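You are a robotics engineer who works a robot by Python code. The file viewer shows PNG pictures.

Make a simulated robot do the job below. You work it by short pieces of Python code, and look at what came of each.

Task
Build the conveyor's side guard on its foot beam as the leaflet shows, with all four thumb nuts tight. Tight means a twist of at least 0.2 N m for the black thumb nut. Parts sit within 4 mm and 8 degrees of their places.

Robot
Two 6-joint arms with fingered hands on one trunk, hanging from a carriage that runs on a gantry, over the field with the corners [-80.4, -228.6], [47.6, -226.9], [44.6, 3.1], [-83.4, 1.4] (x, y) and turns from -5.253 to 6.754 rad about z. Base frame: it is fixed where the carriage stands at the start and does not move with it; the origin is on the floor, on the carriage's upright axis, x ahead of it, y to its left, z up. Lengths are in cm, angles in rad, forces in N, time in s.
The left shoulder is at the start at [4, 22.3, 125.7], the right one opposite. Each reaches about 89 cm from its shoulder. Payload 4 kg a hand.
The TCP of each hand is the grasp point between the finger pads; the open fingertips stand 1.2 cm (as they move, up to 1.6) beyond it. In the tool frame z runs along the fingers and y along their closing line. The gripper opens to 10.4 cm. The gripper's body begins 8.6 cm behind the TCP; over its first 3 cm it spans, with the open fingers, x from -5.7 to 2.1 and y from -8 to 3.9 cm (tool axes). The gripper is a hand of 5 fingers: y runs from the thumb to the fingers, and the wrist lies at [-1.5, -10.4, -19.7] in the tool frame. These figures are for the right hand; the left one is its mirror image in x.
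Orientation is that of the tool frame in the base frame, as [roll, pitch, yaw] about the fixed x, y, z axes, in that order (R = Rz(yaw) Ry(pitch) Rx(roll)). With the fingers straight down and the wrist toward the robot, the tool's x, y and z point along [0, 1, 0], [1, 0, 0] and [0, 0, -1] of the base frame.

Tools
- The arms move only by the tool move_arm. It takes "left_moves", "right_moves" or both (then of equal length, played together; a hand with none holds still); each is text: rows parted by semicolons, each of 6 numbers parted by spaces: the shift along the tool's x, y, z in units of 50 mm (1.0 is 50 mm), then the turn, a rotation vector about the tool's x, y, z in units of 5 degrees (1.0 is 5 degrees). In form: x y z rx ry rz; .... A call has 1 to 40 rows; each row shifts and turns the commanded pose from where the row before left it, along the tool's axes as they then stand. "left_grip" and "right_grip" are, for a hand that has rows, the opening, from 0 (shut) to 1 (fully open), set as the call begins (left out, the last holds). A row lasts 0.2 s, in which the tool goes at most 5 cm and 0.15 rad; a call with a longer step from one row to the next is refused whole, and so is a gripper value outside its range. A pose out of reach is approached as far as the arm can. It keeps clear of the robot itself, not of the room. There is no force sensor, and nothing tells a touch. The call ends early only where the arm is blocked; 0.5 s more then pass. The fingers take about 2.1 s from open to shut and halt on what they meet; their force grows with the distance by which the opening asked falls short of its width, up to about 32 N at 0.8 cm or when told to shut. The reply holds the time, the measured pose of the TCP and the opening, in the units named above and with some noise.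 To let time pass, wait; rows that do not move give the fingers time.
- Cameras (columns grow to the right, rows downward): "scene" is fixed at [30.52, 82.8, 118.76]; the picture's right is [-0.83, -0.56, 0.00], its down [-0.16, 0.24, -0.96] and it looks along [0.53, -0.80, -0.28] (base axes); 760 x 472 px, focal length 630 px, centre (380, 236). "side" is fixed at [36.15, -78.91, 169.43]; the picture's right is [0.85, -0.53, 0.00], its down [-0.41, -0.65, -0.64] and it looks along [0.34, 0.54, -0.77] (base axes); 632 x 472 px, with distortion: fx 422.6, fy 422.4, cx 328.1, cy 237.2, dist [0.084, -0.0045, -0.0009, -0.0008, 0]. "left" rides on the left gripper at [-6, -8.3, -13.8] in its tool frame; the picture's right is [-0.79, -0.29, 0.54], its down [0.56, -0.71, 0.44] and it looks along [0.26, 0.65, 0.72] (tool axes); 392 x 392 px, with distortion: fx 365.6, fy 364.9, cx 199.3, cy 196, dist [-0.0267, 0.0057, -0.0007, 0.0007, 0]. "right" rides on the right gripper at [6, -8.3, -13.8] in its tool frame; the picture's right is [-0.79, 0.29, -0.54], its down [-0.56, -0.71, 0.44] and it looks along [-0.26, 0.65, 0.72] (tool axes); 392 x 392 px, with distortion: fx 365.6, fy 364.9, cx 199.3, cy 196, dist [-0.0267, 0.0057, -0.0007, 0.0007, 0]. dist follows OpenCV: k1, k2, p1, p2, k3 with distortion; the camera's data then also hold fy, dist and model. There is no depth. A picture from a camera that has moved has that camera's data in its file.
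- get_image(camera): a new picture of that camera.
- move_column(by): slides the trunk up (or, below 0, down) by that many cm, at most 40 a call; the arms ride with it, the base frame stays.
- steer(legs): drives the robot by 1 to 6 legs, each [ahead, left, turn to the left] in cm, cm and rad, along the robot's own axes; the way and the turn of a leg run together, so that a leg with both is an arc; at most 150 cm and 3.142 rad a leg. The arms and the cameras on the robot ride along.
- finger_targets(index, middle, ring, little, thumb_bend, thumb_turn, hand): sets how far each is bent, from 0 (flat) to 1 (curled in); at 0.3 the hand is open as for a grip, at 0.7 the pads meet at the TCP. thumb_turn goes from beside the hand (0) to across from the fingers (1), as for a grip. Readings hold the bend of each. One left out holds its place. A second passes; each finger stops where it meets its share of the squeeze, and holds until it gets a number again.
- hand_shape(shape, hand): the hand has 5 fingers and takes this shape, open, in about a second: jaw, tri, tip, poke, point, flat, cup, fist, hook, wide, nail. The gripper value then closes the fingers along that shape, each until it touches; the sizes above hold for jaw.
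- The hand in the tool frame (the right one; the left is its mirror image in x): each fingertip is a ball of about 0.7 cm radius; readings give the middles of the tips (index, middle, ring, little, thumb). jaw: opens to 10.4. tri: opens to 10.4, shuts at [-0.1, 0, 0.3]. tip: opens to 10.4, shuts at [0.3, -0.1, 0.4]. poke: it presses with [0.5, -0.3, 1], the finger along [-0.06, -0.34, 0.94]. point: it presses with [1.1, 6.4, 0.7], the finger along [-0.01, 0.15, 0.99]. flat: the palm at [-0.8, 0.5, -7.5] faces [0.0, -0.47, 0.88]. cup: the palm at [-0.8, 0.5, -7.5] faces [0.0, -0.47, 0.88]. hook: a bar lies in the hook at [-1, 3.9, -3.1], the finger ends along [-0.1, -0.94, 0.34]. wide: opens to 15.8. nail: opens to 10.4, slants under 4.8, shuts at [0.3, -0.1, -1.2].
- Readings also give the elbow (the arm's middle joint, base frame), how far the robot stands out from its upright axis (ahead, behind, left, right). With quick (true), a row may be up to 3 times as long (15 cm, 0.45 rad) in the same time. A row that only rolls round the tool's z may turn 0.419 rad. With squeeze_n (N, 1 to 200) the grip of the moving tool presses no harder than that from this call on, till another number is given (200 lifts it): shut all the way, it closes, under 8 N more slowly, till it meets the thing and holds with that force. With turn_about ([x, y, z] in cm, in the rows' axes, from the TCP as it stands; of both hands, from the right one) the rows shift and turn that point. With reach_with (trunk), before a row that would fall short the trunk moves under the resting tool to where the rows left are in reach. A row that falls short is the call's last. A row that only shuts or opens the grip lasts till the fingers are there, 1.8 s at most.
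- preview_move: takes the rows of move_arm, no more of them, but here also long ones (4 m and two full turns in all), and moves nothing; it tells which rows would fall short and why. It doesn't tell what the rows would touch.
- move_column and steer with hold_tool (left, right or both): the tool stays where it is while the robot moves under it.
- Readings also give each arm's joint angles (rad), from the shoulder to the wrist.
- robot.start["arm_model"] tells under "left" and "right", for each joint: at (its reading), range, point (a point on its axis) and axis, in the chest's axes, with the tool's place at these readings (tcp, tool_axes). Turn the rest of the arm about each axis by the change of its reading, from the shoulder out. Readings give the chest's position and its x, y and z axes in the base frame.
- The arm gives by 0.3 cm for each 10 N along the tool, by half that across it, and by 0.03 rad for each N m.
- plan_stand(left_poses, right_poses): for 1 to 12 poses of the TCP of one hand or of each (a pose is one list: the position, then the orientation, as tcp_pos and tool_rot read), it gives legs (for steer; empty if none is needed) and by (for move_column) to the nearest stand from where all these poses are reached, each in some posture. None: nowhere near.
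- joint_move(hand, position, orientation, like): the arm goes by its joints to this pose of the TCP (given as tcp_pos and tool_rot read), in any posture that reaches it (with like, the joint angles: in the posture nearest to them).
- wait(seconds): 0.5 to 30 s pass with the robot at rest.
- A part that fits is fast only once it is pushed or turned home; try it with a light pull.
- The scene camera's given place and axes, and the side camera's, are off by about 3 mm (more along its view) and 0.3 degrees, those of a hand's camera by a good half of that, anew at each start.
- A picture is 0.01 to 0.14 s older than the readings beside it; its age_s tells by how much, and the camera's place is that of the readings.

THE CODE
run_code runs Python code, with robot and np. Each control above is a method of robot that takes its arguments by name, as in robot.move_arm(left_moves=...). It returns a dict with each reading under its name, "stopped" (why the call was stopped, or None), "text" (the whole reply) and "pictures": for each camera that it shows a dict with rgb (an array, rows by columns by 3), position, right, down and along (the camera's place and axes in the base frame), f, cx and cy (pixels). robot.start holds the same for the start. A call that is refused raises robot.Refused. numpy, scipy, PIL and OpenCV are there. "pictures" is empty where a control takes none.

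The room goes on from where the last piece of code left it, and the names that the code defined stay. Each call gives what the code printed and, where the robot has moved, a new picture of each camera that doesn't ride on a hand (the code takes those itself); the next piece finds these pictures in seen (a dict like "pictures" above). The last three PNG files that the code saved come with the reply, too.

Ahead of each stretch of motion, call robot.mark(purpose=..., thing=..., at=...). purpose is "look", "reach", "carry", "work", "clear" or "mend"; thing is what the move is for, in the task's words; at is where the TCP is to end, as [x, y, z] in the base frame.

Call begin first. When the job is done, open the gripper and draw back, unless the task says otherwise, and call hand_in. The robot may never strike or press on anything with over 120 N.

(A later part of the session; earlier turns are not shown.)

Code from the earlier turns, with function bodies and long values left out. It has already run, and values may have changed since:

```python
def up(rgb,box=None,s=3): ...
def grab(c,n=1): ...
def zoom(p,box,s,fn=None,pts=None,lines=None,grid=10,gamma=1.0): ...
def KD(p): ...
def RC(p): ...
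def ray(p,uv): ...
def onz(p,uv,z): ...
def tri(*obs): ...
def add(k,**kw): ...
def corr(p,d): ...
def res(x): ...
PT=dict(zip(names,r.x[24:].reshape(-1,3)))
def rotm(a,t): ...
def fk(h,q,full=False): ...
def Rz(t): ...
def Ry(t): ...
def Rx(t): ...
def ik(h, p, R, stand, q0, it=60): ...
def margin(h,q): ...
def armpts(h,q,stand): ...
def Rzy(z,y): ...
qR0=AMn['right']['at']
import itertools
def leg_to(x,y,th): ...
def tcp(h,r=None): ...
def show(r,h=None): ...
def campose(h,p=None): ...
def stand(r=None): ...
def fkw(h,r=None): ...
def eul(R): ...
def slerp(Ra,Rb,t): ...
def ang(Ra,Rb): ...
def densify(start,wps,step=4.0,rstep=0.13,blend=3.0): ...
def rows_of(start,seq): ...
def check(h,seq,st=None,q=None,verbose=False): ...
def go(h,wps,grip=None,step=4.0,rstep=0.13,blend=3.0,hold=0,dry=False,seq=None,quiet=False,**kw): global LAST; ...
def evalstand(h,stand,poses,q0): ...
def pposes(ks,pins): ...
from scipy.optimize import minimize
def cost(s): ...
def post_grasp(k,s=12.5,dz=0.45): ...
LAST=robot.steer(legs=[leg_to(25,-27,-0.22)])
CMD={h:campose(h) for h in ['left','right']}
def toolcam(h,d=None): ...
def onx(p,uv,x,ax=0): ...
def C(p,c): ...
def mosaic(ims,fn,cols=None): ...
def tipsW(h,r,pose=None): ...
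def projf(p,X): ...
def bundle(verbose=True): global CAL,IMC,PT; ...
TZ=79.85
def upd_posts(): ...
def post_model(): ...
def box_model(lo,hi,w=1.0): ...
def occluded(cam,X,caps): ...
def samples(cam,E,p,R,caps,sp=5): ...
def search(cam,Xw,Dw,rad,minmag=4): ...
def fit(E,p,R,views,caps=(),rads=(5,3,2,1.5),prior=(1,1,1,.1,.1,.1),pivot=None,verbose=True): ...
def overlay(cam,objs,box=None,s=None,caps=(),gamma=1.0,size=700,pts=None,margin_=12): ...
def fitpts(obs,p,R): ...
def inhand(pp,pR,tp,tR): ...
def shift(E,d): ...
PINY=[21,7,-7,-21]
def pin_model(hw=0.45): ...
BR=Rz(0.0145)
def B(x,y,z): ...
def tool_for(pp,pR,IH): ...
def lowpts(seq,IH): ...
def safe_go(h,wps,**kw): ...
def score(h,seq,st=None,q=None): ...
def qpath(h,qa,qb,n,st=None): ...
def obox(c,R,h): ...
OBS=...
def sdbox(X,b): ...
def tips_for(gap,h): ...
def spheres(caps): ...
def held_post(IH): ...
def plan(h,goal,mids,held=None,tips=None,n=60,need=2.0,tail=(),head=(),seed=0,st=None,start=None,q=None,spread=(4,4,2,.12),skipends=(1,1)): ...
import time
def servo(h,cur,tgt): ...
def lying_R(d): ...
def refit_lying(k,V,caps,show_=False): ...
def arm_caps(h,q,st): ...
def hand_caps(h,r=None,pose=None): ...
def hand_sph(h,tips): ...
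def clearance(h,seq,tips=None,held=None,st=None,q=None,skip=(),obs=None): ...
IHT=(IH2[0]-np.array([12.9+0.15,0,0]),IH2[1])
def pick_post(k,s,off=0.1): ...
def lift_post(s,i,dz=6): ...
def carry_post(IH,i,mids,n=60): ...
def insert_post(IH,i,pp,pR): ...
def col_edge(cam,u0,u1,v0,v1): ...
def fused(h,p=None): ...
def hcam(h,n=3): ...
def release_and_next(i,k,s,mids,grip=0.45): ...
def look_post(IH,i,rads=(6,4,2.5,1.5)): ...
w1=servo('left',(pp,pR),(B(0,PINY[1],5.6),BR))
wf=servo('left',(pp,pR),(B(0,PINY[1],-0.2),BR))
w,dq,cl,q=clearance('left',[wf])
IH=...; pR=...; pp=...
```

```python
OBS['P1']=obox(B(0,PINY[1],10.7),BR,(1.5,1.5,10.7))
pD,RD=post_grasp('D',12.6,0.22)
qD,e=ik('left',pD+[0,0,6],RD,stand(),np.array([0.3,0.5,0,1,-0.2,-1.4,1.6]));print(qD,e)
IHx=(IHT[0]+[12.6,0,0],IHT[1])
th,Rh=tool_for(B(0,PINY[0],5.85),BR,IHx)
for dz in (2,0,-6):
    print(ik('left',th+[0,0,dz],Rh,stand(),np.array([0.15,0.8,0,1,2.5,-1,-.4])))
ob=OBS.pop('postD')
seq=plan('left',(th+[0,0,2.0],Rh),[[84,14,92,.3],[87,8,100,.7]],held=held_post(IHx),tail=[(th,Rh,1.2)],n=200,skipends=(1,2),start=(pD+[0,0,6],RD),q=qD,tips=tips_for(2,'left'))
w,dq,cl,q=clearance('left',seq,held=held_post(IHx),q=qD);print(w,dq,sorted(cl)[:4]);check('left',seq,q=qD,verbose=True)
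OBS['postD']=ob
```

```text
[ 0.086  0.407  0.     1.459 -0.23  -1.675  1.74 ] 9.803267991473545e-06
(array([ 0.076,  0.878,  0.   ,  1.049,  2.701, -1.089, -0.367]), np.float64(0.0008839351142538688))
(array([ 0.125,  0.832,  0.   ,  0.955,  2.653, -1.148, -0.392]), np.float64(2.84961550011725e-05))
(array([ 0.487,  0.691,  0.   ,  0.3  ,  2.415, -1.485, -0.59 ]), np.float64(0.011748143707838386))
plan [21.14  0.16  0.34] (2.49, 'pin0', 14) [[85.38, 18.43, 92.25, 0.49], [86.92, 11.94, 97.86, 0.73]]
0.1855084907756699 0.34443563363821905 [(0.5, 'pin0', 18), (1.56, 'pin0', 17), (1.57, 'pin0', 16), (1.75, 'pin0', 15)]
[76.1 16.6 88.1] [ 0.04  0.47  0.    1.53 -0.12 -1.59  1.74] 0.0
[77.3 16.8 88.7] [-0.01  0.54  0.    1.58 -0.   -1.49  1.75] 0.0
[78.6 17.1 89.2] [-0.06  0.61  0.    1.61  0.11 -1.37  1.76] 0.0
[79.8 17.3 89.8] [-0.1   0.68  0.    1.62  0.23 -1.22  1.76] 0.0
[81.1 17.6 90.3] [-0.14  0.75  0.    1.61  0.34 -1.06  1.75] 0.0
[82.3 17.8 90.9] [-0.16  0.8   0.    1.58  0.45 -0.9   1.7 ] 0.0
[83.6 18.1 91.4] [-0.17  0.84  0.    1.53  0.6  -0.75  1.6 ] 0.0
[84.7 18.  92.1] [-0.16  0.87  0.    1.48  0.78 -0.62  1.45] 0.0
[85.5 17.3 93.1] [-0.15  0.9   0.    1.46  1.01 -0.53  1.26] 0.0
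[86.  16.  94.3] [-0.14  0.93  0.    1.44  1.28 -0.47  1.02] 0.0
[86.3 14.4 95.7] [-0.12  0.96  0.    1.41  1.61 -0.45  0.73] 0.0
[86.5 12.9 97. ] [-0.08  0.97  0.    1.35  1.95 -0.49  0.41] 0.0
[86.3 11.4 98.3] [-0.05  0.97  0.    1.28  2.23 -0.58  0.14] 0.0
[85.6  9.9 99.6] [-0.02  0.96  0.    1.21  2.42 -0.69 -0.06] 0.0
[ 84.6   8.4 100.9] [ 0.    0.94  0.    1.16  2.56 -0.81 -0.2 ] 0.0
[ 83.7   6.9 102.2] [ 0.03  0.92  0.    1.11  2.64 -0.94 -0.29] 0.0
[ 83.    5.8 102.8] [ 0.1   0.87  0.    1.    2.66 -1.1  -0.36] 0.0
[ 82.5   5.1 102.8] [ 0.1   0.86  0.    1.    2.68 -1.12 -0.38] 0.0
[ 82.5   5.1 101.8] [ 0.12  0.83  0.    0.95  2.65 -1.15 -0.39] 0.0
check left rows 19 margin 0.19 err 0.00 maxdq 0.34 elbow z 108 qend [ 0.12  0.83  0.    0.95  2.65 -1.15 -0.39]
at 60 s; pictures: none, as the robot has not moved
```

```python
release_and_next(1,'D',13.3,[[86,6,97,.3],[82,15,92,.7]])
```

```text
check left rows 4 margin 0.38 err 0.00 maxdq 0.01 elbow z 109 qend [ 0.15  0.55  0.    1.05  2.48 -0.99 -0.43]
left t 60.9 at [82.87 -9.16 96.65] err [-0.02 -0.04  0.22] rot err [-0.003  0.002 -0.005] gap 4.36 bend [0.53, 0.52, 0.53, 0.52, 0.57, 1.0] chest z 138.1
plan [20.32  0.26  0.43] (2.03, 'pin0', 2) [[86.22, 5.14, 93.85, 0.36], [78.58, 12.07, 90.67, 0.72]]
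0.265383160313186 0.4328257192337841 [(0.6, 'P1', 0), (1.77, 'pin0', 1), (1.85, 'postD', 19), (2.03, 'pin0', 2)]
check left rows 20 margin 0.35 err 0.00 maxdq 0.43 elbow z 107 qend [ 0.12  0.38  0.    1.36 -0.25 -1.61  1.75]
left t 65.4 at [75.68 16.37 85.69] err [0.15 0.04 0.12] rot err [ 0.003 -0.001 -0.003] gap 4.71 bend [0.52, 0.52, 0.52, 0.52, 0.51, 1.0] chest z 138.1
fit n [167, 172] rms px [0.25, 0.23] dx [ 0.063  0.007 -0.035 -0.001  0.     0.007] sd [0.008 0.006 0.007 0.002 0.001 0.001]
D moved [ 0.064 -0.062 -0.033] 0.39558650597860956
at 65 s; pictures: scene, side, a.png
```

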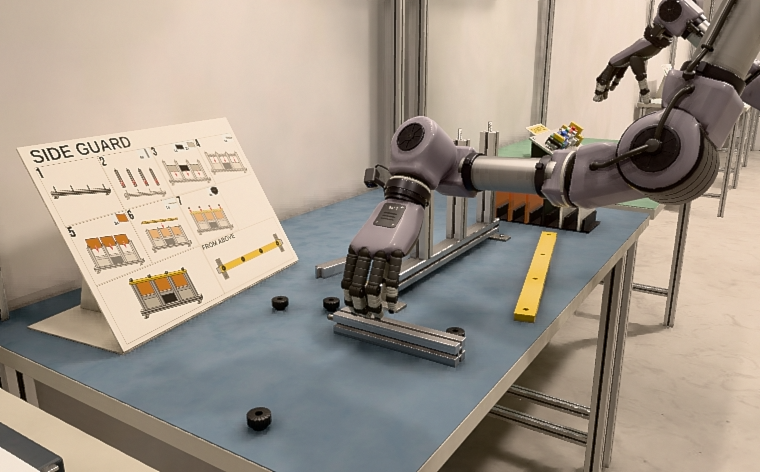

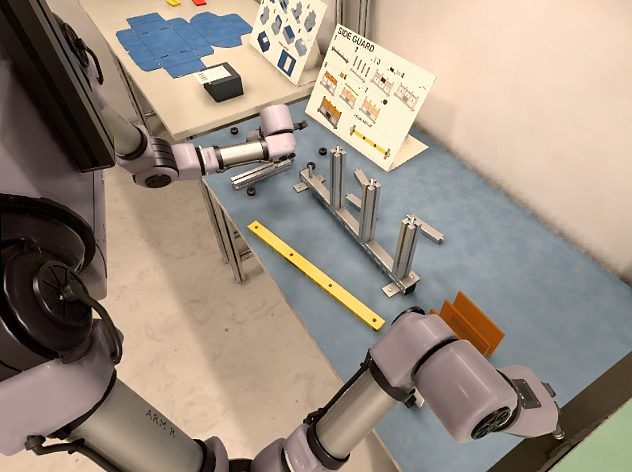

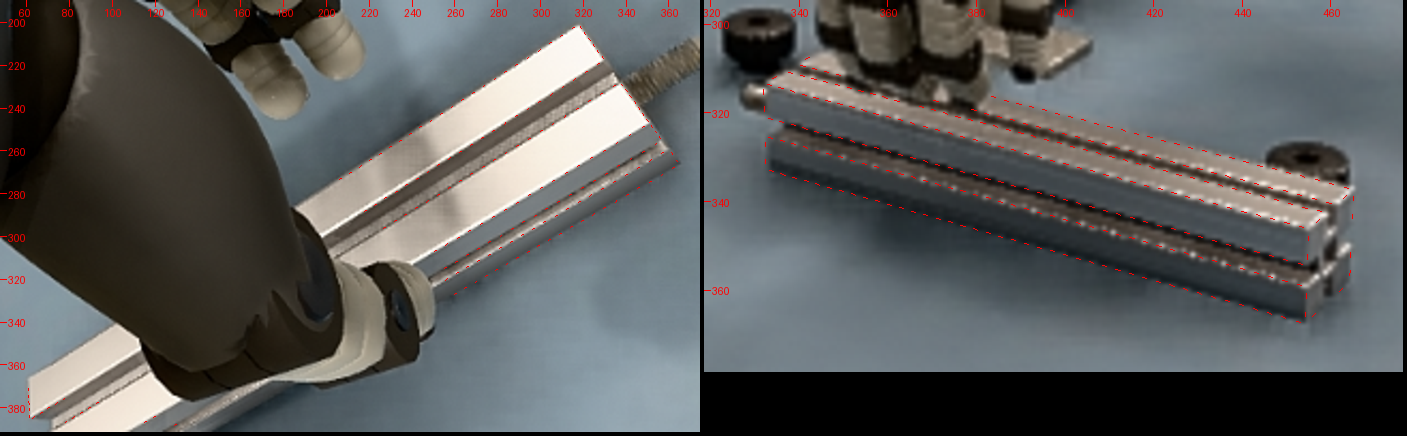

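```python
pick_post('D',13.3,off=0.0)
IH=lift_post(13.3,0)
import shutil;shutil.copy('a.png','b.png')
dev=np.degrees(ang(IH[1],IHT[1]));print('dev',dev)
if dev<8:
    IH,(pp,pR),(tp,tR),V=carry_post(IH,0,[[85.38,18.43,92.8,0.49],[86.92,11.94,98.6,0.73]],n=120)
```

```text
check left rows 3 margin 0.44 err 0.00 maxdq 0.06 elbow z 107 qend [ 0.15  0.35  0.    1.2  -0.29 -1.49  1.79]
left t 66.4 at [75.67 16.4  81.79] err [0.07 0.04 0.22] rot err [ 0.001 -0.001 -0.003] gap 4.71 bend [0.52, 0.52, 0.52, 0.52, 0.51, 1.0] chest z 138.1
check left rows 5 margin 0.52 err 0.00 maxdq 0.01 elbow z 107 qend [ 0.15  0.35  0.    1.2  -0.29 -1.49  1.79]
left t 68.6 at [75.75 16.47 81.91] err [0.15 0.12 0.34] rot err [ 0.003 -0.004 -0.005] gap 1.94 bend [0.64, 0.63, 0.62, 0.64, 0.6, 1.0] chest z 138.1
check left rows 4 margin 0.34 err 0.00 maxdq 0.08 elbow z 107 qend [ 0.12  0.4   0.    1.42 -0.24 -1.67  1.74]
left t 69.9 at [75.39 16.49 87.59] err [-0.21  0.14  0.02] rot err [ 0.002 -0.003 -0.001] gap 1.95 bend [0.64, 0.63, 0.63, 0.65, 0.6, 1.0] chest z 138.1
fit n [164, 129] rms px [0.33, 0.32] dx [-0.107 -0.237  0.062  0.013 -0.014  0.001] sd [0.008 0.008 0.009 0.003 0.001 0.001]
in hand [13.438 -1.16   0.174] [ 1.684  0.667 -4.304]
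dev 1.0792891633661594
plan [20.62  0.17  0.3 ] (2.21, 'pin0', 14) [[83.52, 19.86, 92.39, 0.5], [87.5, 11.31, 97.91, 0.74]]
0.19501411521849787 0.29408927840125165 [(0.5, 'pin0', 18), (1.46, 'pin0', 16), (1.52, 'pin0', 15), (1.55, 'pin0', 17)]
check left rows 19 margin 0.20 err 0.00 maxdq 0.29 elbow z 108 qend [ 0.12  0.85  0.    0.99  2.64 -1.13 -0.37]
left t 74.2 at [ 82.63   5.15 102.79] err [-0.04  0.13  0.17] rot err [ 0.001 -0.002 -0.003] gap 1.89 bend [0.63, 0.63, 0.63, 0.65, 0.6, 1.0] chest z 138.12
fit n [164, 2, 82] rms px [0.14, 0.21, 0.27] dx [ 0.054 -0.089 -0.038 -0.029  0.013 -0.027] sd [0.011 0.016 0.012 0.003 0.002 0.003]
in hand [13.466 -1.287  0.605] [ 3.142 -1.038 -5.103]
bottom rel pin [-0.168 -0.302  5.942] tilt deg [-1.571  0.685 -1.681]
at 74 s; pictures: scene, side, b.png, a.png
```

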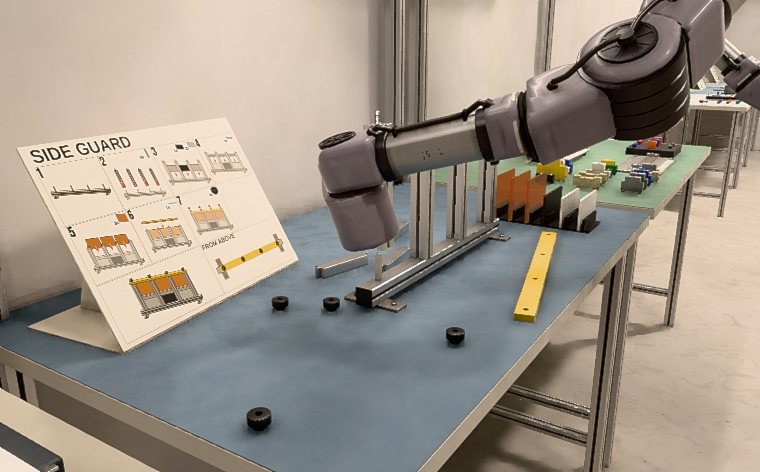

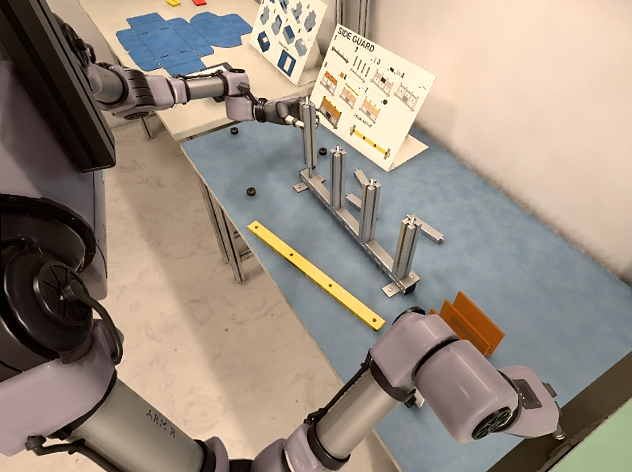

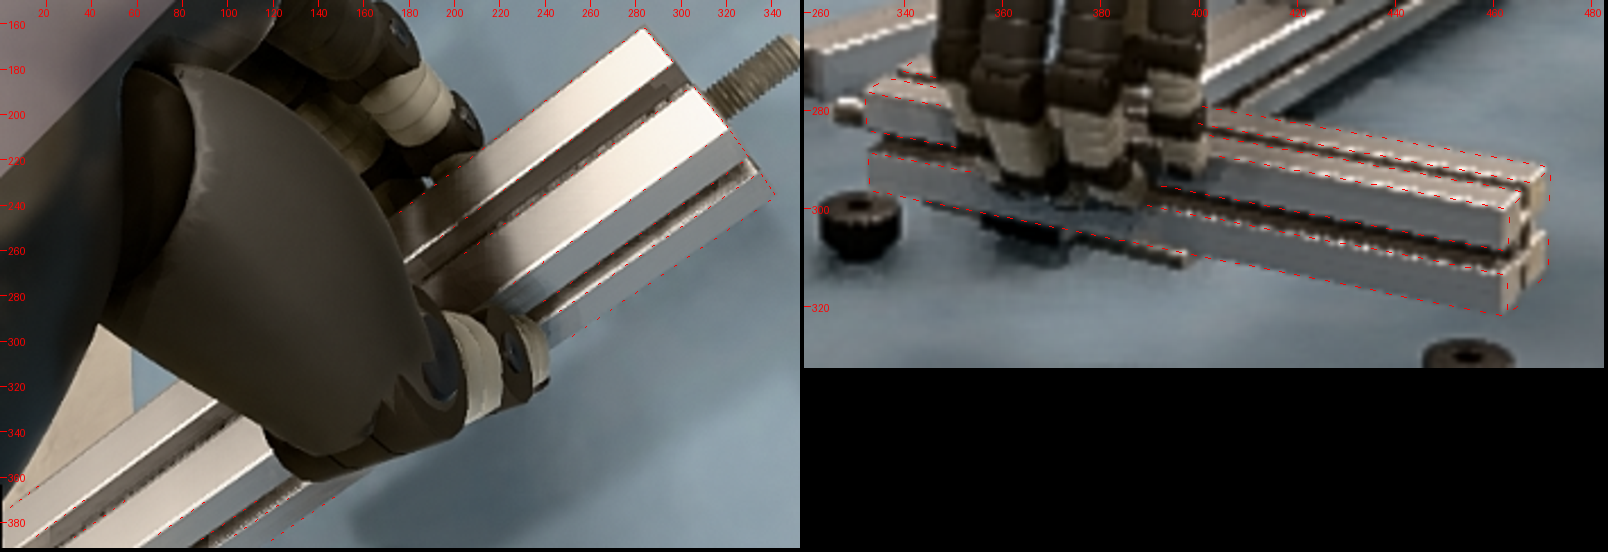

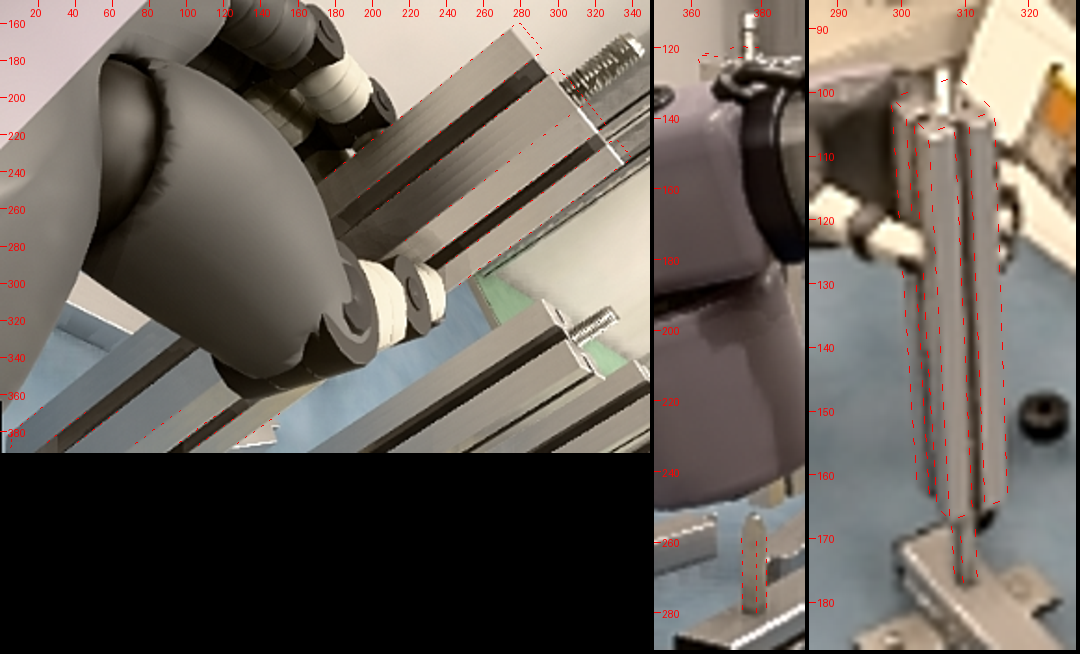

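```python
IH=(IH[0]+[0.27,0,0],IH[1])
IH,(pp,pR),(tp,tR),V=look_post(IH,0,rads=(4,2.5,1.5))
wf=servo('left',(pp,pR),(B(0,PINY[0],-0.2),BR))
w,dq,cl,q=clearance('left',[wf]);print(w,cl,q)
```

```text
fit n [166, 2, 83] rms px [0.23, 0.48, 0.23] dx [-0.024 -0.004  0.028  0.001  0.001 -0.   ] sd [0.011 0.016 0.01  0.003 0.002 0.003]
in hand [13.705 -1.314  0.598] [ 3.158 -0.993 -5.132]
bottom rel pin [-0.177 -0.298  5.701] tilt deg [-1.527  0.714 -1.696]
0.3278751779118383 [(3.92, 'pin0', 0)] [ 0.258  0.737  0.     0.69   2.534 -1.271 -0.514]
at 74 s; pictures: a.png
```

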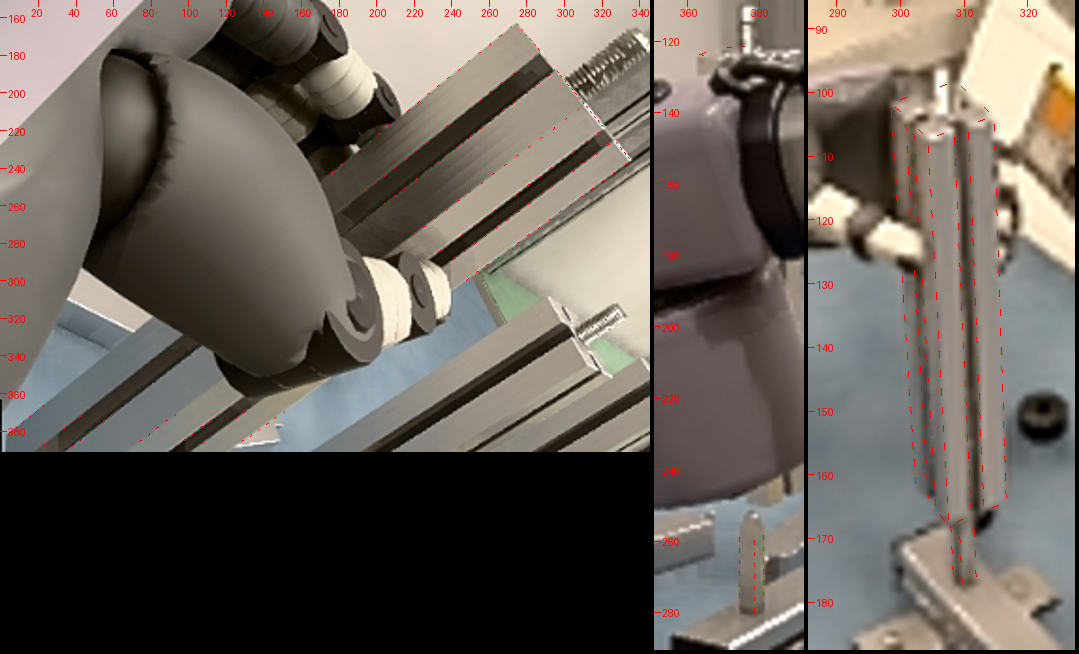

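```python
def insert_post(IH,i,pp,pR):
    w1=servo('left',(pp,pR),(B(0,PINY[i],5.5),BR));w2=servo('left',(pp,pR),(B(0,PINY[i],3.6),BR))
    go('left',None,seq=[w1,w1]+densify(w1,[w2],step=0.5))
    IH2,(pp,pR),(tp,tR),V=look_post(IH,i,rads=(6,4,2.5,1.5))
    e=BR.T@(pp-B(0,PINY[i],0))
    if e[2]>3.9 or np.abs(e[:2]).max()>0.2: raise Exception('not entered')
    w=servo('left',(pp,pR),(B(0,PINY[i]-0.03,-0.05),BR))
    go('left',[w],step=0.8,hold=1)
    return look_post(IH2,i,rads=(5,3,2,1.5))
IH,(pp,pR),(tp,tR),V=insert_post(IH,0,pp,pR)
```

```text
check left rows 6 margin 0.19 err 0.00 maxdq 0.06 elbow z 115 qend [ 0.12  0.82  0.    0.95  2.63 -1.12 -0.43]
left t 75.6 at [ 82.56   5.15 100.71] err [-0.09  0.19  0.17] rot err [-0.002 -0.003 -0.005] gap 1.89 bend [0.63, 0.63, 0.63, 0.65, 0.6, 1.0] chest z 138.12
fit n [164, 4, 78] rms px [0.24, 0.43, 0.27] dx [-0.006  0.007  0.017 -0.002 -0.003 -0.001] sd [0.011 0.016 0.009 0.002 0.002 0.003]
in hand [13.691 -1.283  0.615] [ 3.223 -1.11  -4.96 ]
bottom rel pin [0.055 0.08  3.653] tilt deg [-0.282 -0.254 -0.229]
check left rows 6 margin 0.25 err 0.00 maxdq 0.05 elbow z 114 qend [ 0.23  0.74  0.    0.73  2.54 -1.24 -0.5 ]
left t 77.0 at [82.66  5.01 97.17] err [-0.    0.23  0.34] rot err [-0.002 -0.008 -0.011] gap 1.89 bend [0.63, 0.63, 0.63, 0.65, 0.59, 1.0] chest z 138.05
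fit n [169, 11, 77] rms px [0.18, 0.36, 0.27] dx [-0.014  0.018  0.016  0.001  0.018 -0.008] sd [0.012 0.017 0.008 0.003 0.002 0.003]
in hand [13.654 -1.511  0.564] [ 3.707 -1.011 -5.999]
bottom rel pin [-0.046 -0.03   0.164] tilt deg [ 0.126  0.686 -0.732]
at 77 s; pictures: scene, side, a.png
```

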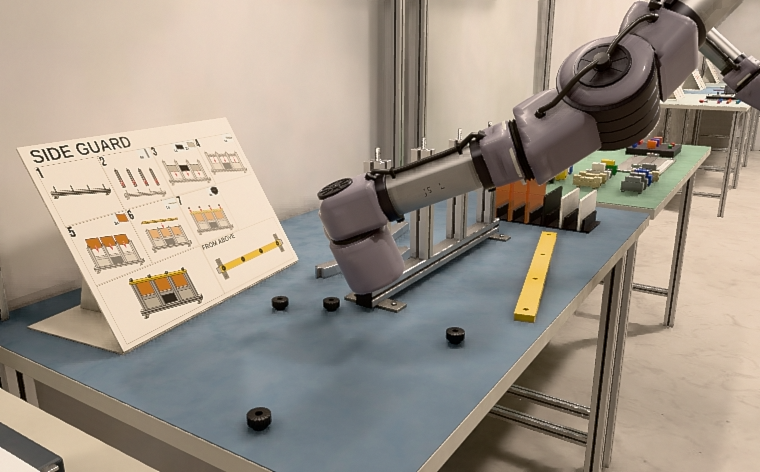

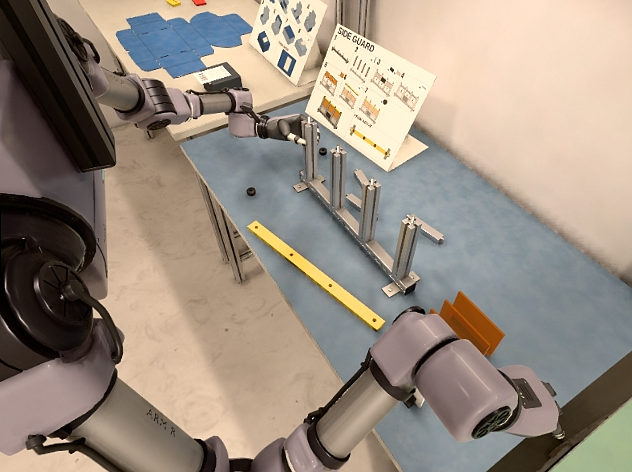

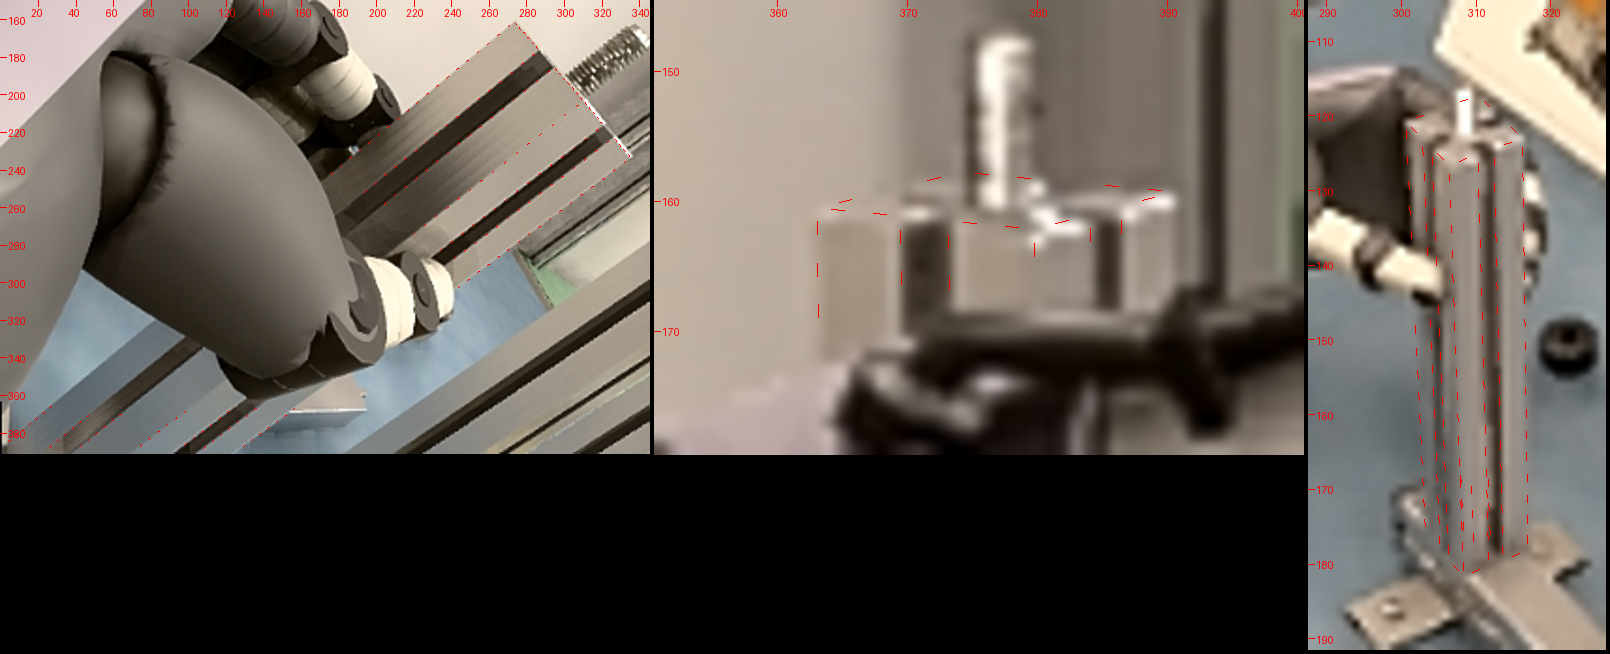

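```python
OBS['P0']=obox(B(0,PINY[0],10.7),BR,(1.5,1.5,10.7))
for i in range(4): OBS.pop('pin%d'%i,None)
print('wall',onz(IMC['side'],(560,245),TZ),onz(IMC['side'],(440,143),TZ),onz(IMC['scene'],(398,185),TZ))
BAYY=[14,0,-14]
Rd=BR@Rzy([0,0,-1],[1,0,0])
rack={}
for k in ['W1','W2','K','O1','O2','O3']:
    a,b=PT[k+'p'],PT[k+'m'];rack[k]=((a+b)/2,np.arctan2(-(a-b)[0],(a-b)[1]),np.linalg.norm(a-b));print(k,rack[k])
bars={}
for k in '123':
    c=[PT[n] for n in PT if n.startswith('b'+k)];
    pn,mn=PT['b%spn'%k],PT['b%smn'%k];d=(pn-mn);L=np.linalg.norm(d);d/=L;yaw=np.arctan2(-d[0],d[1])
    bars[k]=(np.r_[((pn+mn)/2+1.2*np.array([np.cos(yaw),np.sin(yaw),0]))[:2],TZ+0.95],yaw);print(k,bars[k],L)
psR=[]
for k in ['W1','K','O3']:
    c=rack[k][0];psR+=[(c+[0,1.85,-0.9],Rd),(c+[0,1.85,8],Rd)]
for y in BAYY: psR+=[(B(0,y+1.85,z),Rd) for z in (31,19,6.3)]
def ev2(h,s,ps,q0):
    q=q0;w=9
    for p,R in ps:
        q,e=ik(h,p,R,s,q,40);m=margin(h,q) if e<0.05 else -e
        w=min(w,m,abs(q[5])-0.2,q[3]-0.35,1.3-q[1])
        if w<-1: break
    return w
out=[]
for x,y,th,z in itertools.product([22,30,38,43],[0,-8,-16],[0,0.15,0.3],[138,146]):
    out.append((ev2('right',(x,y,th,z),psR,qR0),x,y,th,z))
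out.sort(reverse=True)
for o in out[:12]: print(np.array(o))
```

```text
wall [126.581 -50.831  79.85 ] [129.663  -0.97   79.85 ] [126.933 -72.818  79.85 ]
W1 (array([ 67.482, -57.656,  87.357]), np.float64(0.008838443944548831), np.float64(12.306694286766199))
W2 (array([ 71.497, -57.608,  87.352]), np.float64(0.00893637817355789), np.float64(12.258648259712475))
K (array([ 75.496, -57.5  ,  87.356]), np.float64(0.025320916275894167), np.float64(12.170773051038598))
O1 (array([ 79.397, -57.436,  90.357]), np.float64(0.011299323444499576), np.float64(12.363076323903355))
O2 (array([ 83.467, -57.373,  90.357]), np.float64(0.010985651914285355), np.float64(12.339328922120494))
O3 (array([ 87.473, -57.322,  90.36 ]), np.float64(0.01672049906254544), np.float64(12.329366231185896))
1 (array([96.284, -4.144, 80.8  ]), np.float64(-0.2027676756772845)) 10.716811978597665
2 (array([ 89.909, -11.673,  80.8  ]), np.float64(0.1860545740244041)) 10.820833038041114
3 (array([ 99.685, -27.739,  80.8  ]), np.float64(0.19638071688532877)) 10.737924356853723
[ -1.071  22.      0.      0.3   146.   ]
[ -1.131  43.      0.      0.15  146.   ]
[ -1.283  43.     -8.      0.15  146.   ]
[ -1.804  30.     -8.      0.    138.   ]
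[ -2.073  30.      0.      0.    138.   ]
[ -2.238  22.      0.      0.    138.   ]
[ -2.245  22.      0.      0.15  138.   ]
[ -2.36  22.    -8.     0.   146.  ]
[ -2.85  38.   -16.     0.   138.  ]
[ -3.078  43.      0.      0.    138.   ]
[ -3.466  22.     -8.      0.15  138.   ]
[ -4.025  43.     -8.      0.3   146.   ]
at 77 s; pictures: none, as the robot has not moved
```

```python
def perpose(h,s,ps,q0):
    o=[]
    for p,R in ps:
        q,e=ik(h,p,R,s,q0,60);o.append(round(margin(h,q),2) if e<0.05 else -round(e,1))
        print('   ',np.round(p,1),q.round(2),round(e,1))
    return o
for s in [(30,-8,0,138),(30,0,0.1,146)]:
    print(s);perpose('right',s,psR,qR0)
```

```text
(30, -8, 0, 138)
    [ 67.5 -55.8  86.5] [-0.45  0.8   0.    1.83  0.57 -0.68  0.28] 0.0
    [ 67.5 -55.8  95.4] [-0.8   1.36  0.    2.01  0.35 -0.46  1.03] 1.4
    [ 75.5 -55.6  86.5] [-0.11  0.63  0.    1.64  0.6  -0.88  0.04] 0.0
    [ 75.5 -55.6  95.4] [-0.17  0.85  0.    1.88  0.68 -0.97  0.26] 0.0
    [ 87.5 -55.5  89.5] [ 0.34  0.46  0.    1.28  0.54 -1.01 -0.17] 0.0
    [ 87.5 -55.5  98.4] [ 0.35  0.55  0.    1.51  0.57 -1.23 -0.05] 0.0
    [ 82.6  -0.5 114.3] [ 0.44 -0.4   0.    1.73 -1.85 -1.32 -0.18] 52.1
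    [ 82.6  -0.5 102.3] [ 0.25 -0.4   0.    1.72 -1.32 -1.21 -0.18] 43.6
    [82.6 -0.5 89.6] [ 0.14 -0.4   0.    1.36 -0.95 -0.94  0.18] 27.4
    [ 82.8 -14.5 114.3] [ 0.51 -0.4   0.    1.92 -0.83 -1.67 -0.27] 20.9
    [ 82.8 -14.5 102.3] [ 0.26 -0.4   0.    1.8  -0.67 -1.37 -0.17] 16.7
    [ 82.8 -14.5  89.6] [ 0.14 -0.4   0.    1.52 -0.55 -1.02  0.01] 8.8
    [ 83.  -28.5 114.3] [ 0.53 -0.27  0.    2.03 -0.28 -1.89 -0.13] 0.0
    [ 83.  -28.5 102.3] [ 0.28 -0.24  0.    1.92 -0.22 -1.55 -0.09] 0.0
    [ 83.  -28.5  89.6] [ 0.15 -0.19  0.    1.66 -0.17 -1.16 -0.03] 0.0
(30, 0, 0.1, 146)
    [ 67.5 -55.8  86.5] [-0.43  0.84  0.    1.41  0.98 -0.39 -0.11] 0.0
    [ 67.5 -55.8  95.4] [-0.81  1.2   0.    1.64  0.5  -0.18  0.77] 0.0
    [ 75.5 -55.6  86.5] [-0.1   0.73  0.    1.2   0.99 -0.58 -0.3 ] 0.0
    [ 75.5 -55.6  95.4] [-0.32  0.97  0.    1.53  0.93 -0.59  0.08] 0.0
    [ 87.5 -55.5  89.5] [ 0.45  0.61  0.    0.72  0.91 -0.72 -0.57] 0.0
    [ 87.5 -55.5  98.4] [ 0.27  0.74  0.    1.17  0.85 -0.9  -0.23] 0.0
    [ 82.6  -0.5 114.3] [ 0.32 -0.4   0.    1.86 -0.87 -1.43 -0.15] 22.5
    [ 82.6  -0.5 102.3] [ 0.15 -0.4   0.    1.64 -0.71 -1.13  0.05] 14.7
    [82.6 -0.5 89.6] [ 0.14 -0.4   0.    1.22 -0.69 -0.78  0.35] 5.1
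    [ 82.8 -14.5 114.3] [ 0.31 -0.35  0.    2.01 -0.38 -1.64 -0.08] 0.0
    [ 82.8 -14.5 102.3] [ 0.13 -0.28  0.    1.82 -0.31 -1.29  0.01] 0.0
    [ 82.8 -14.5  89.6] [ 0.08 -0.2   0.    1.46 -0.29 -0.9   0.14] 0.0
    [ 83.  -28.5 114.3] [ 0.23  0.28  0.    2.11  0.2  -1.69  0.2 ] 0.0
    [ 83.  -28.5 102.3] [ 0.07  0.21  0.    1.89  0.13 -1.32  0.15] 0.0
    [ 83.  -28.5  89.6] [ 0.04  0.15  0.    1.52  0.09 -0.92  0.1 ] 0.0
at 77 s; pictures: none, as the robot has not moved
```

```python
def scost(h,s,ps,q0,ret=False):
    w=[];q=q0
    for p,R in ps:
        q,e=ik(h,p,R,s,q0,40);w.append(min(margin(h,q)+0.1,abs(q[5])-0.15,q[3]-0.35,1.4-q[1])-e/20)
    pen=max(0,s[1]-1.5)+max(0,s[0]-43)+max(0,s[3]-160)
    return w if ret else -min(w)+pen
def optstand(h,ps,x0,q0,n=200):
    x0=np.array(x0,float)
    r=minimize(lambda s:scost(h,s,ps,q0),x0,method='Nelder-Mead',options=dict(maxfev=n,initial_simplex=np.vstack([x0,x0+np.diag([4,-4,0.1,5])])))
    print(r.x.round(2),round(-r.fun,3),np.round(scost(h,r.x,ps,q0,True),2));return r.x
def rackp(ks,lift=5): return [(rack[k][0]+[0,1.85,dz],Rd) for k in ks for dz in(-0.9,lift)]
def bayp(bs,zs): return [(B(0,BAYY[b]+1.85,z),Rd) for b in bs for z in zs]
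for nm,ps in [('lower all',rackp(['W1','K'])+bayp([0,2],[27,6.3])),('lower 1,2',rackp(['W1','K'])+bayp([1,2],[27,6.3])),('orange all',rackp(['O1','O3'])+bayp([0,2],[30,18.3]))]:
    print(nm)
    for x0 in [(25,-3,0.2,146),(35,-8,0.4,152)]: optstand('right',ps,x0,qR0,150)
```

```text
lower all
[ 15.03  -7.14   0.36 145.36] 0.193 [0.23 0.19 0.38 0.43 0.21 0.28 0.66 0.69]
[ 35.05  -2.68   0.47 157.58] 0.004 [0.23 0.   0.18 0.   0.01 0.29 0.49 0.29]
lower 1,2
[ 10.61 -12.15   0.35 142.32] 0.424 [0.42 0.42 0.51 0.6  0.42 0.43 0.63 0.66]
[ 10.62 -10.52   0.33 142.31] 0.43 [0.43 0.43 0.52 0.61 0.43 0.43 0.64 0.64]
orange all
[ 23.41  -1.83   0.39 148.67] 0.188 [0.26 0.19 0.19 0.46 0.19 0.25 0.49 0.81]
[ 11.32 -23.67   0.67 146.22] 0.363 [0.36 0.36 0.4  0.51 0.36 0.36 0.54 0.87]
at 77 s; pictures: none, as the robot has not moved
```

```python
psAll=rackp(['W1','K','O1','O3'])+bayp([0,2],[30,6.3])
for x0 in [(12,-16,0.5,146),(14,-24,0.6,144)]: SP=optstand('right',psAll,x0,qR0,200)
OBS['wall']=obox((131,-20,120),np.eye(3),(3.5,100,60))
OBS2=dict(OBS)
for b,y in enumerate(BAYY): OBS2['low%d'%b]=obox(B(0,y,3.6),BR,(.25,6.2,3.6))
def bar_pose(k,h,flip,tilt=0,lean=0,off=1.85):
    c,yaw=bars[k];R=Rz(yaw+np.pi*flip)@Rzy([0,0,-1],[1,0,0]);sx=1 if h=='right' else -1
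    p=c+R[:,0]*off*sx+[0,0,0.35]
    return p,R@Rx(tilt)@Ry(lean)
seeds={h:[np.array(v) for v in [(0.5,0.3,0,1.2,0.3,-1.2,0),(0.8,0.2,0,0.8,0,-1.5,2.6),(0.8,0.2,0,0.8,0,-1.5,-2.6),(0.8,.2,0,.8,0,-0.2,2.6),(.8,.2,0,.8,2.5,1.2,0),(.8,.2,0,.8,-2.5,1.2,0)]] for h in ['left','right']}
def tri_tips(gap,h):
    t=tips_for(gap,h);m=np.array([-1,1,1.]) if h=='left' else np.ones(3)
    return t
t_=time.time()
for k in '123':
  for h in ['left','right']:
    for flip in (0,1):
        res_=[]
        p,R=bar_pose(k,h,flip)
        for x,z,th,dy in itertools.product([42],[135,145],[0,-0.5 if h=='left' else 0.5,-1.0 if h=='left' else 1.0],[-5,10,25]):
            sgn=1 if h=='left' else -1
            wr=p+R@np.array([sgn*1.5,-10.4,-19.7])
            y=min(1.5,wr[1]-sgn*(22.3*np.cos(th)+dy));s=(x,y,th,z)
            for q0 in seeds[h][:3]:
                q,e=ik(h,p,R,s,q0,30)
                if e<0.05:
                    w,dq,cl,q=clearance(h,[(p,R)],tips_for(3.2,h),st=s,q=q,skip=('table',),obs=OBS2);res_.append((round(min(cl[0][0],3)+3*min(w,.3),2),cl[0][:2],round(w,2),np.round(s,1).tolist(),q.round(2).tolist()));break
        res_.sort(reverse=True);print(k,h,flip,res_[:1])
print(time.time()-t_)
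```

```text
[ 16.1  -17.51   0.52 144.64] 0.203 [0.21 0.2  0.31 0.32 0.39 0.33 0.47 0.52 0.2  0.2  0.46 0.75]
[ 18.51 -20.6    0.59 146.6 ] 0.195 [0.19 0.19 0.25 0.29 0.32 0.31 0.4  0.46 0.19 0.19 0.46 0.73]
1 left 0 [(-0.69, (-1.59, 'P1'), np.float64(0.53), [42.0, -9.4, -1.0, 145.0], [-0.52, 0.37, 0.0, 1.54, -0.37, -0.68, 1.29])]
1 left 1 [(np.float64(3.71), (2.91, 'P0'), np.float64(0.27), [42.0, -12.9, -1.0, 135.0], [-0.3, 0.93, 0.0, 1.56, 1.38, -1.74, -2.38])]
1 right 0 [(0.42, (-0.48, 'P0'), np.float64(0.71), [42.0, 1.5, 1.0, 145.0], [-0.43, 0.31, 0.0, 1.51, -0.43, -0.96, 1.58])]
1 right 1 [(3.9, (3.35, 'P1'), np.float64(0.42), [42.0, 1.5, 1.0, 145.0], [-0.07, 0.67, 0.0, 1.13, 1.24, -1.59, -2.33])]
2 left 0 [(-1.12, (-2.02, 'P1'), np.float64(0.54), [42.0, -21.0, -1.0, 145.0], [-0.61, 0.25, 0.0, 1.63, -0.54, -0.92, 1.66])]
2 left 1 [(1.13, (0.23, 'P1'), np.float64(0.56), [42.0, -31.5, -1.0, 145.0], [-0.56, 0.86, 0.0, 1.34, 1.53, -1.32, -2.44])]
2 right 0 [(-1.8, (-2.7, 'P1'), np.float64(0.54), [42.0, -6.2, 1.0, 145.0], [-0.61, 0.25, 0.0, 1.63, -0.53, -0.7, 1.35])]
2 right 1 [(1.06, (0.16, 'P1'), np.float64(0.42), [42.0, -3.0, 1.0, 135.0], [-0.5, 0.97, 0.0, 1.8, 1.42, -1.59, -2.22])]
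3 left 0 [(np.float64(-0.56), (-0.58, 'P2'), np.float64(0.01), [42.0, -67.2, -1.0, 145.0], [-0.92, 0.82, 0.0, 0.9, -1.48, -0.16, -2.93])]
3 left 1 [(3.9, (4.27, 'P2'), np.float64(0.37), [42.0, -32.4, -1.0, 145.0], [0.12, 0.65, 0.0, 0.89, 1.15, -1.64, -2.46])]
3 right 0 [(np.float64(0.75), (0.73, 'P3'), np.float64(0.01), [42.0, 1.5, 1.0, 145.0], [-0.9, 0.86, 0.0, 1.08, -1.75, -0.16, -2.99])]
3 right 1 [(np.float64(3.76), (8.27, 'P3'), np.float64(0.25), [42.0, -4.0, 1.0, 135.0], [-0.58, 1.16, 0.0, 1.31, 1.63, -1.5, -2.75])]
7.362356901168823
at 77 s; pictures: none, as the robot has not moved
```

```python
SP=(16,-17.5,0.52,144.6)
st=stand();Cz=Rz(st[2]);o=np.array([st[0],st[1],st[3]])
restL=(o+Cz@np.array([42,33,-36.]),Cz@Rzy([0.15,-0.25,-1],[1,-0.2,0]))
print(restL[0],ik('left',*restL,st,np.array([0,.45,0,1.9,.4,-1.3,.2])))
pc,Rc=CMD['left']
p0=pc+[0,0,0.2];p1=p0-4*Rc[:,2]+[0,0,0.5]
seqL=plan('left',restL,[[80,12,99,.2],[76,6,100,.6]],head=[(p1,Rc,2.5)],start=(p0,Rc),skipends=(2,0),n=120,tips=tips_for(4.5,'left'),need=3)
print(np.array([p for p,R in seqL]).round(1))
w,dq,cl,q=clearance('left',seqL,tips=tips_for(4.5,'left'));print(w,dq,sorted(cl)[:4],q)
```

```text
[ 72.847  -4.776 102.05 ] (array([-0.406,  0.923,  0.   ,  2.282,  0.652, -0.793,  0.512]), np.float64(0.0007179919936125151))
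plan [55.11  0.23  0.35] (-0.63, 'P0', 9) [[78.58, 11.09, 96.48, 0.22], [84.8, 2.61, 104.52, 0.54]]
[[ 82.4   7.   97.3]
 [ 81.6   8.6  97.3]
 [ 80.5   9.9  97.1]
 [ 79.9   9.9  97.3]
 [ 80.2   9.   98.5]
 [ 81.6   6.9 100.4]
 [ 83.    4.6 102.4]
 [ 83.1   2.6 103.6]
 [ 82.    1.  103.9]
 [ 79.8  -0.5 103.5]
 [ 77.5  -1.9 103. ]
 [ 75.2  -3.3 102.5]
 [ 72.8  -4.8 102.1]]
0.23101232627724366 0.35387380089823717 [(-0.63, 'P0', 9), (-0.6, 'P0', 10), (-0.45, 'P0', 5), (-0.08, 'P0', 7)] [-0.406  0.923  0.     2.282  0.652 -0.793  0.512]
at 77 s; pictures: none, as the robot has not moved
```

```python
q1,_=ik('left',p1,Rc,st,np.array(LAST['left_joint angles']));print(q1)
for qr in [(-0.1,0.8,0,1.0,2.2,-0.9,-0.3),(-0.15,0.75,0,1.05,2.0,-0.8,-0.3),(-0.25,0.8,0,1.2,2.2,-0.8,-0.3)]:
    qr=np.array(qr);sq=densify((p0,Rc),[(p1,Rc,2.5)]+qpath('left',q1,qr,4),blend=5)
    w,dq,cl,q=clearance('left',sq,tips=tips_for(4.5,'left'));print(w,dq,sorted(cl)[:4],len(sq));print(np.array([p for p,R in sq]).round(1),armpts('left',qr,st)[4])
```

```text
[ 0.356  0.776  0.     0.5    2.499 -1.402 -0.526]
0.3150545318974145 0.17590056725717323 [(-2.2, 'table', 6), (0.17, 'table', 5), (0.6, 'P0', 0), (0.96, 'P0', 1)] 7
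[[82.5  6.9 97.3]
 [81.7  8.1 96. ]
 [80.7  8.8 94. ]
 [79.1  9.1 91.2]
 [77.3  9.4 88.4]
 [75.2  9.6 85.6]
 [72.9  9.9 83. ]] [61.916 26.775 92.823]
0.3296623010658668 0.1372519619987067 [(-3.1, 'table', 7), (-3.01, 'table', 6), (-1.6, 'table', 5), (0.65, 'P0', 0)] 8
[[82.4  7.  97.2]
 [81.6  8.1 95.7]
 [80.4  8.6 93.2]
 [78.8  8.6 89.9]
 [76.9  8.8 86.7]
 [74.8  9.1 83.7]
 [72.5  9.6 80.8]
 [69.9 10.1 78.1]] [59.979 25.384 91.004]
0.3299435812196676 0.14756024723038752 [(-2.83, 'table', 6), (-0.78, 'table', 5), (0.65, 'P0', 0), (0.84, 'P0', 3)] 7
[[82.4  7.  97.2]
 [81.4  8.1 95.6]
 [79.8  8.5 93.2]
 [77.6  8.2 90. ]
 [75.1  7.8 87.1]
 [72.3  7.4 84.5]
 [69.2  6.8 82.3]] [59.138 23.909 92.474]
at 77 s; pictures: none, as the robot has not moved
```

```python
seqL=densify((p0,Rc),[(p0+[0,3.8,0.3],Rc,2.0),(np.array([77,10.5,97.6]),Rc,2.5)],blend=4)
w,dq,cl,q=clearance('left',seqL,tips=tips_for(4.5,'left'));print(w,dq,cl,q)
def panel_grasp(k,depth=1.25,tilt=0.0,off=1.85):
    c,yaw,L=rack[k];R=Rz(np.clip(yaw,0.008,0.014))@Rzy([0,0,-1],[1,0,0])@Rx(tilt)
    return c+[0,off,-depth]-R[:,2]*0.35,R
pW,RW=panel_grasp('W1');print(pW)
seqR=densify(CMD['right'],[(pW+[0,-3,9],RW),(pW+[0,0,4.5],RW,2.5)],blend=5)
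w,dq,cl,q=clearance('right',seqR);print(w,dq,cl[-3:],q)
print(robot.preview_move(left_moves=rows_of((p0,Rc),seqL+[seqL[-1]]*(len(seqR)-len(seqL))),right_moves=rows_of(CMD['right'],seqR))['text'])
```

```text
0.13169624862655294 0.10611227300663098 [(0.4, 'P0', 0), (1.09, 'P0', 1), (1.84, 'P0', 2), (2.61, 'P0', 3), (3.44, 'P0', 4)] [ 0.058  0.863  0.     0.764  2.731 -1.321 -0.548]
[ 67.482 -55.806  86.457]
0.16573179043955125 0.13053387864045296 [(3.61, 'rack', 4), (1.41, 'rack', 5), (-0.66, 'rack', 6)] [ 0.039 -0.236  0.     1.864 -0.057 -1.278 -0.304]
right hand would fall short: row 7 (row 7: the arm would meet the robot's body; short by 1.9 cm and 0.0 rad; another posture of the arm reaches the last pose; with reach_with the robot looks for a place from which the rows are in reach)
left fingertips at the last pose, as now bent (base frame): [[78.6, 10.3, 98.3], [78.8, 10.3, 96.6], [78.8, 10.8, 95.0], [78.8, 12.1, 93.1], [75.1, 10.3, 97.3]]
right fingertips at the last pose, as now bent (base frame): [[73.2, -54.7, 90.6], [73.4, -56.8, 90.5], [73.4, -58.9, 90.9], [73.0, -61.3, 92.7], [61.6, -56.0, 90.7]]
at 77 s; pictures: scene, side
```

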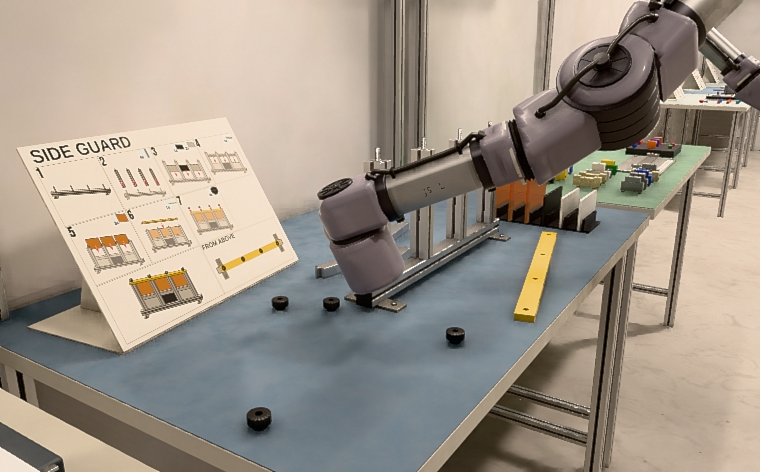

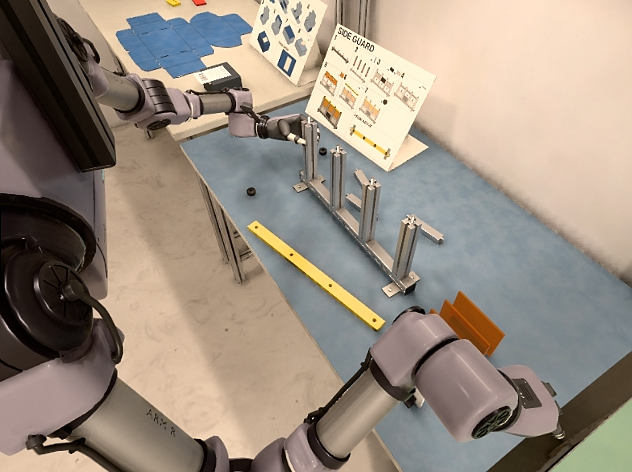

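```python
def remap(poses,st):
    s0=stand();M=Rz(s0[2]-st[2]);a=np.array([st[0],st[1],st[3]]);b=np.array([s0[0],s0[1],s0[3]])
    return [(b+M@(p-a),M@R) for p,R in poses]
def pv_at(h,poses,st):
    return robot.preview_move(**{h+'_moves':rows_of(CMD[h],remap(poses,st))})['text'].split('\n')[0]
for nm,ps in [('rack',rackp(['W1','K','O1','O3'])),('bays',bayp([1],[30])+bayp([0],[30,19,6.3,30])+bayp([2],[30,6.3]))]:
    print(nm,pv_at('right',ps,SP))
for p,R in psAll: print(p.round(1),ik('right',p,R,SP,qR0)[0].round(2))
qn=np.array(LAST['right_joint angles'])
for q1 in (-0.3,0,0.2,0.4,0.6,0.9):
    row=[]
    for q2 in (0,-0.1,-0.2,-0.3,-0.38):
        qq=np.array([q1,q2,0,1.6,0,-1.2,0]);t=robot.preview_move(right_moves=rows_of(CMD['right'],qpath('right',qn,qq,8)))['text']
        row.append('ok' if 'every row' in t else 'X')
    print(q1,row)
```

```text
rack every row is in reach
bays every row is in reach
[ 67.5 -55.8  86.5] [-0.7   0.82  0.    1.52  0.01 -0.36  1.19]
[ 67.5 -55.8  92.4] [-1.02  1.19  0.    1.63 -0.41 -0.35  2.01]
[ 75.5 -55.6  86.5] [-0.4   0.79  0.    1.37  0.4  -0.47  0.7 ]
[ 75.5 -55.6  92.4] [-0.6   1.01  0.    1.57  0.33 -0.48  1.03]
[ 79.4 -55.6  89.5] [-0.31  0.84  0.    1.37  0.51 -0.54  0.61]
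[ 79.4 -55.6  95.4] [-0.51  1.07  0.    1.55  0.5  -0.54  0.91]
[ 87.5 -55.5  89.5] [ 0.11  0.75  0.    0.99  0.68 -0.62  0.17]
[ 87.5 -55.5  95.4] [-0.02  0.88  0.    1.24  0.69 -0.72  0.37]
[ 82.6  -0.5 113.3] [ 0.7  -0.3   0.    1.28 -0.6  -1.44  0.55]
[82.6 -0.5 89.6] [ 0.66 -0.2   0.    0.54 -0.75 -0.77  1.02]
[ 83.  -28.5 113.3] [ 0.31  0.41  0.    1.91  0.1  -1.64  0.53]
[ 83.  -28.5  89.6] [ 0.17  0.25  0.    1.33 -0.09 -0.94  0.57]
-0.3 ['ok', 'ok', 'ok', 'X', 'X']
0 ['ok', 'ok', 'ok', 'X', 'X']
0.2 ['ok', 'ok', 'ok', 'X', 'X']
0.4 ['ok', 'ok', 'ok', 'X', 'X']
0.6 ['ok', 'ok', 'ok', 'ok', 'X']
0.9 ['ok', 'ok', 'ok', 'ok', 'ok']
at 77 s; pictures: scene, side
```

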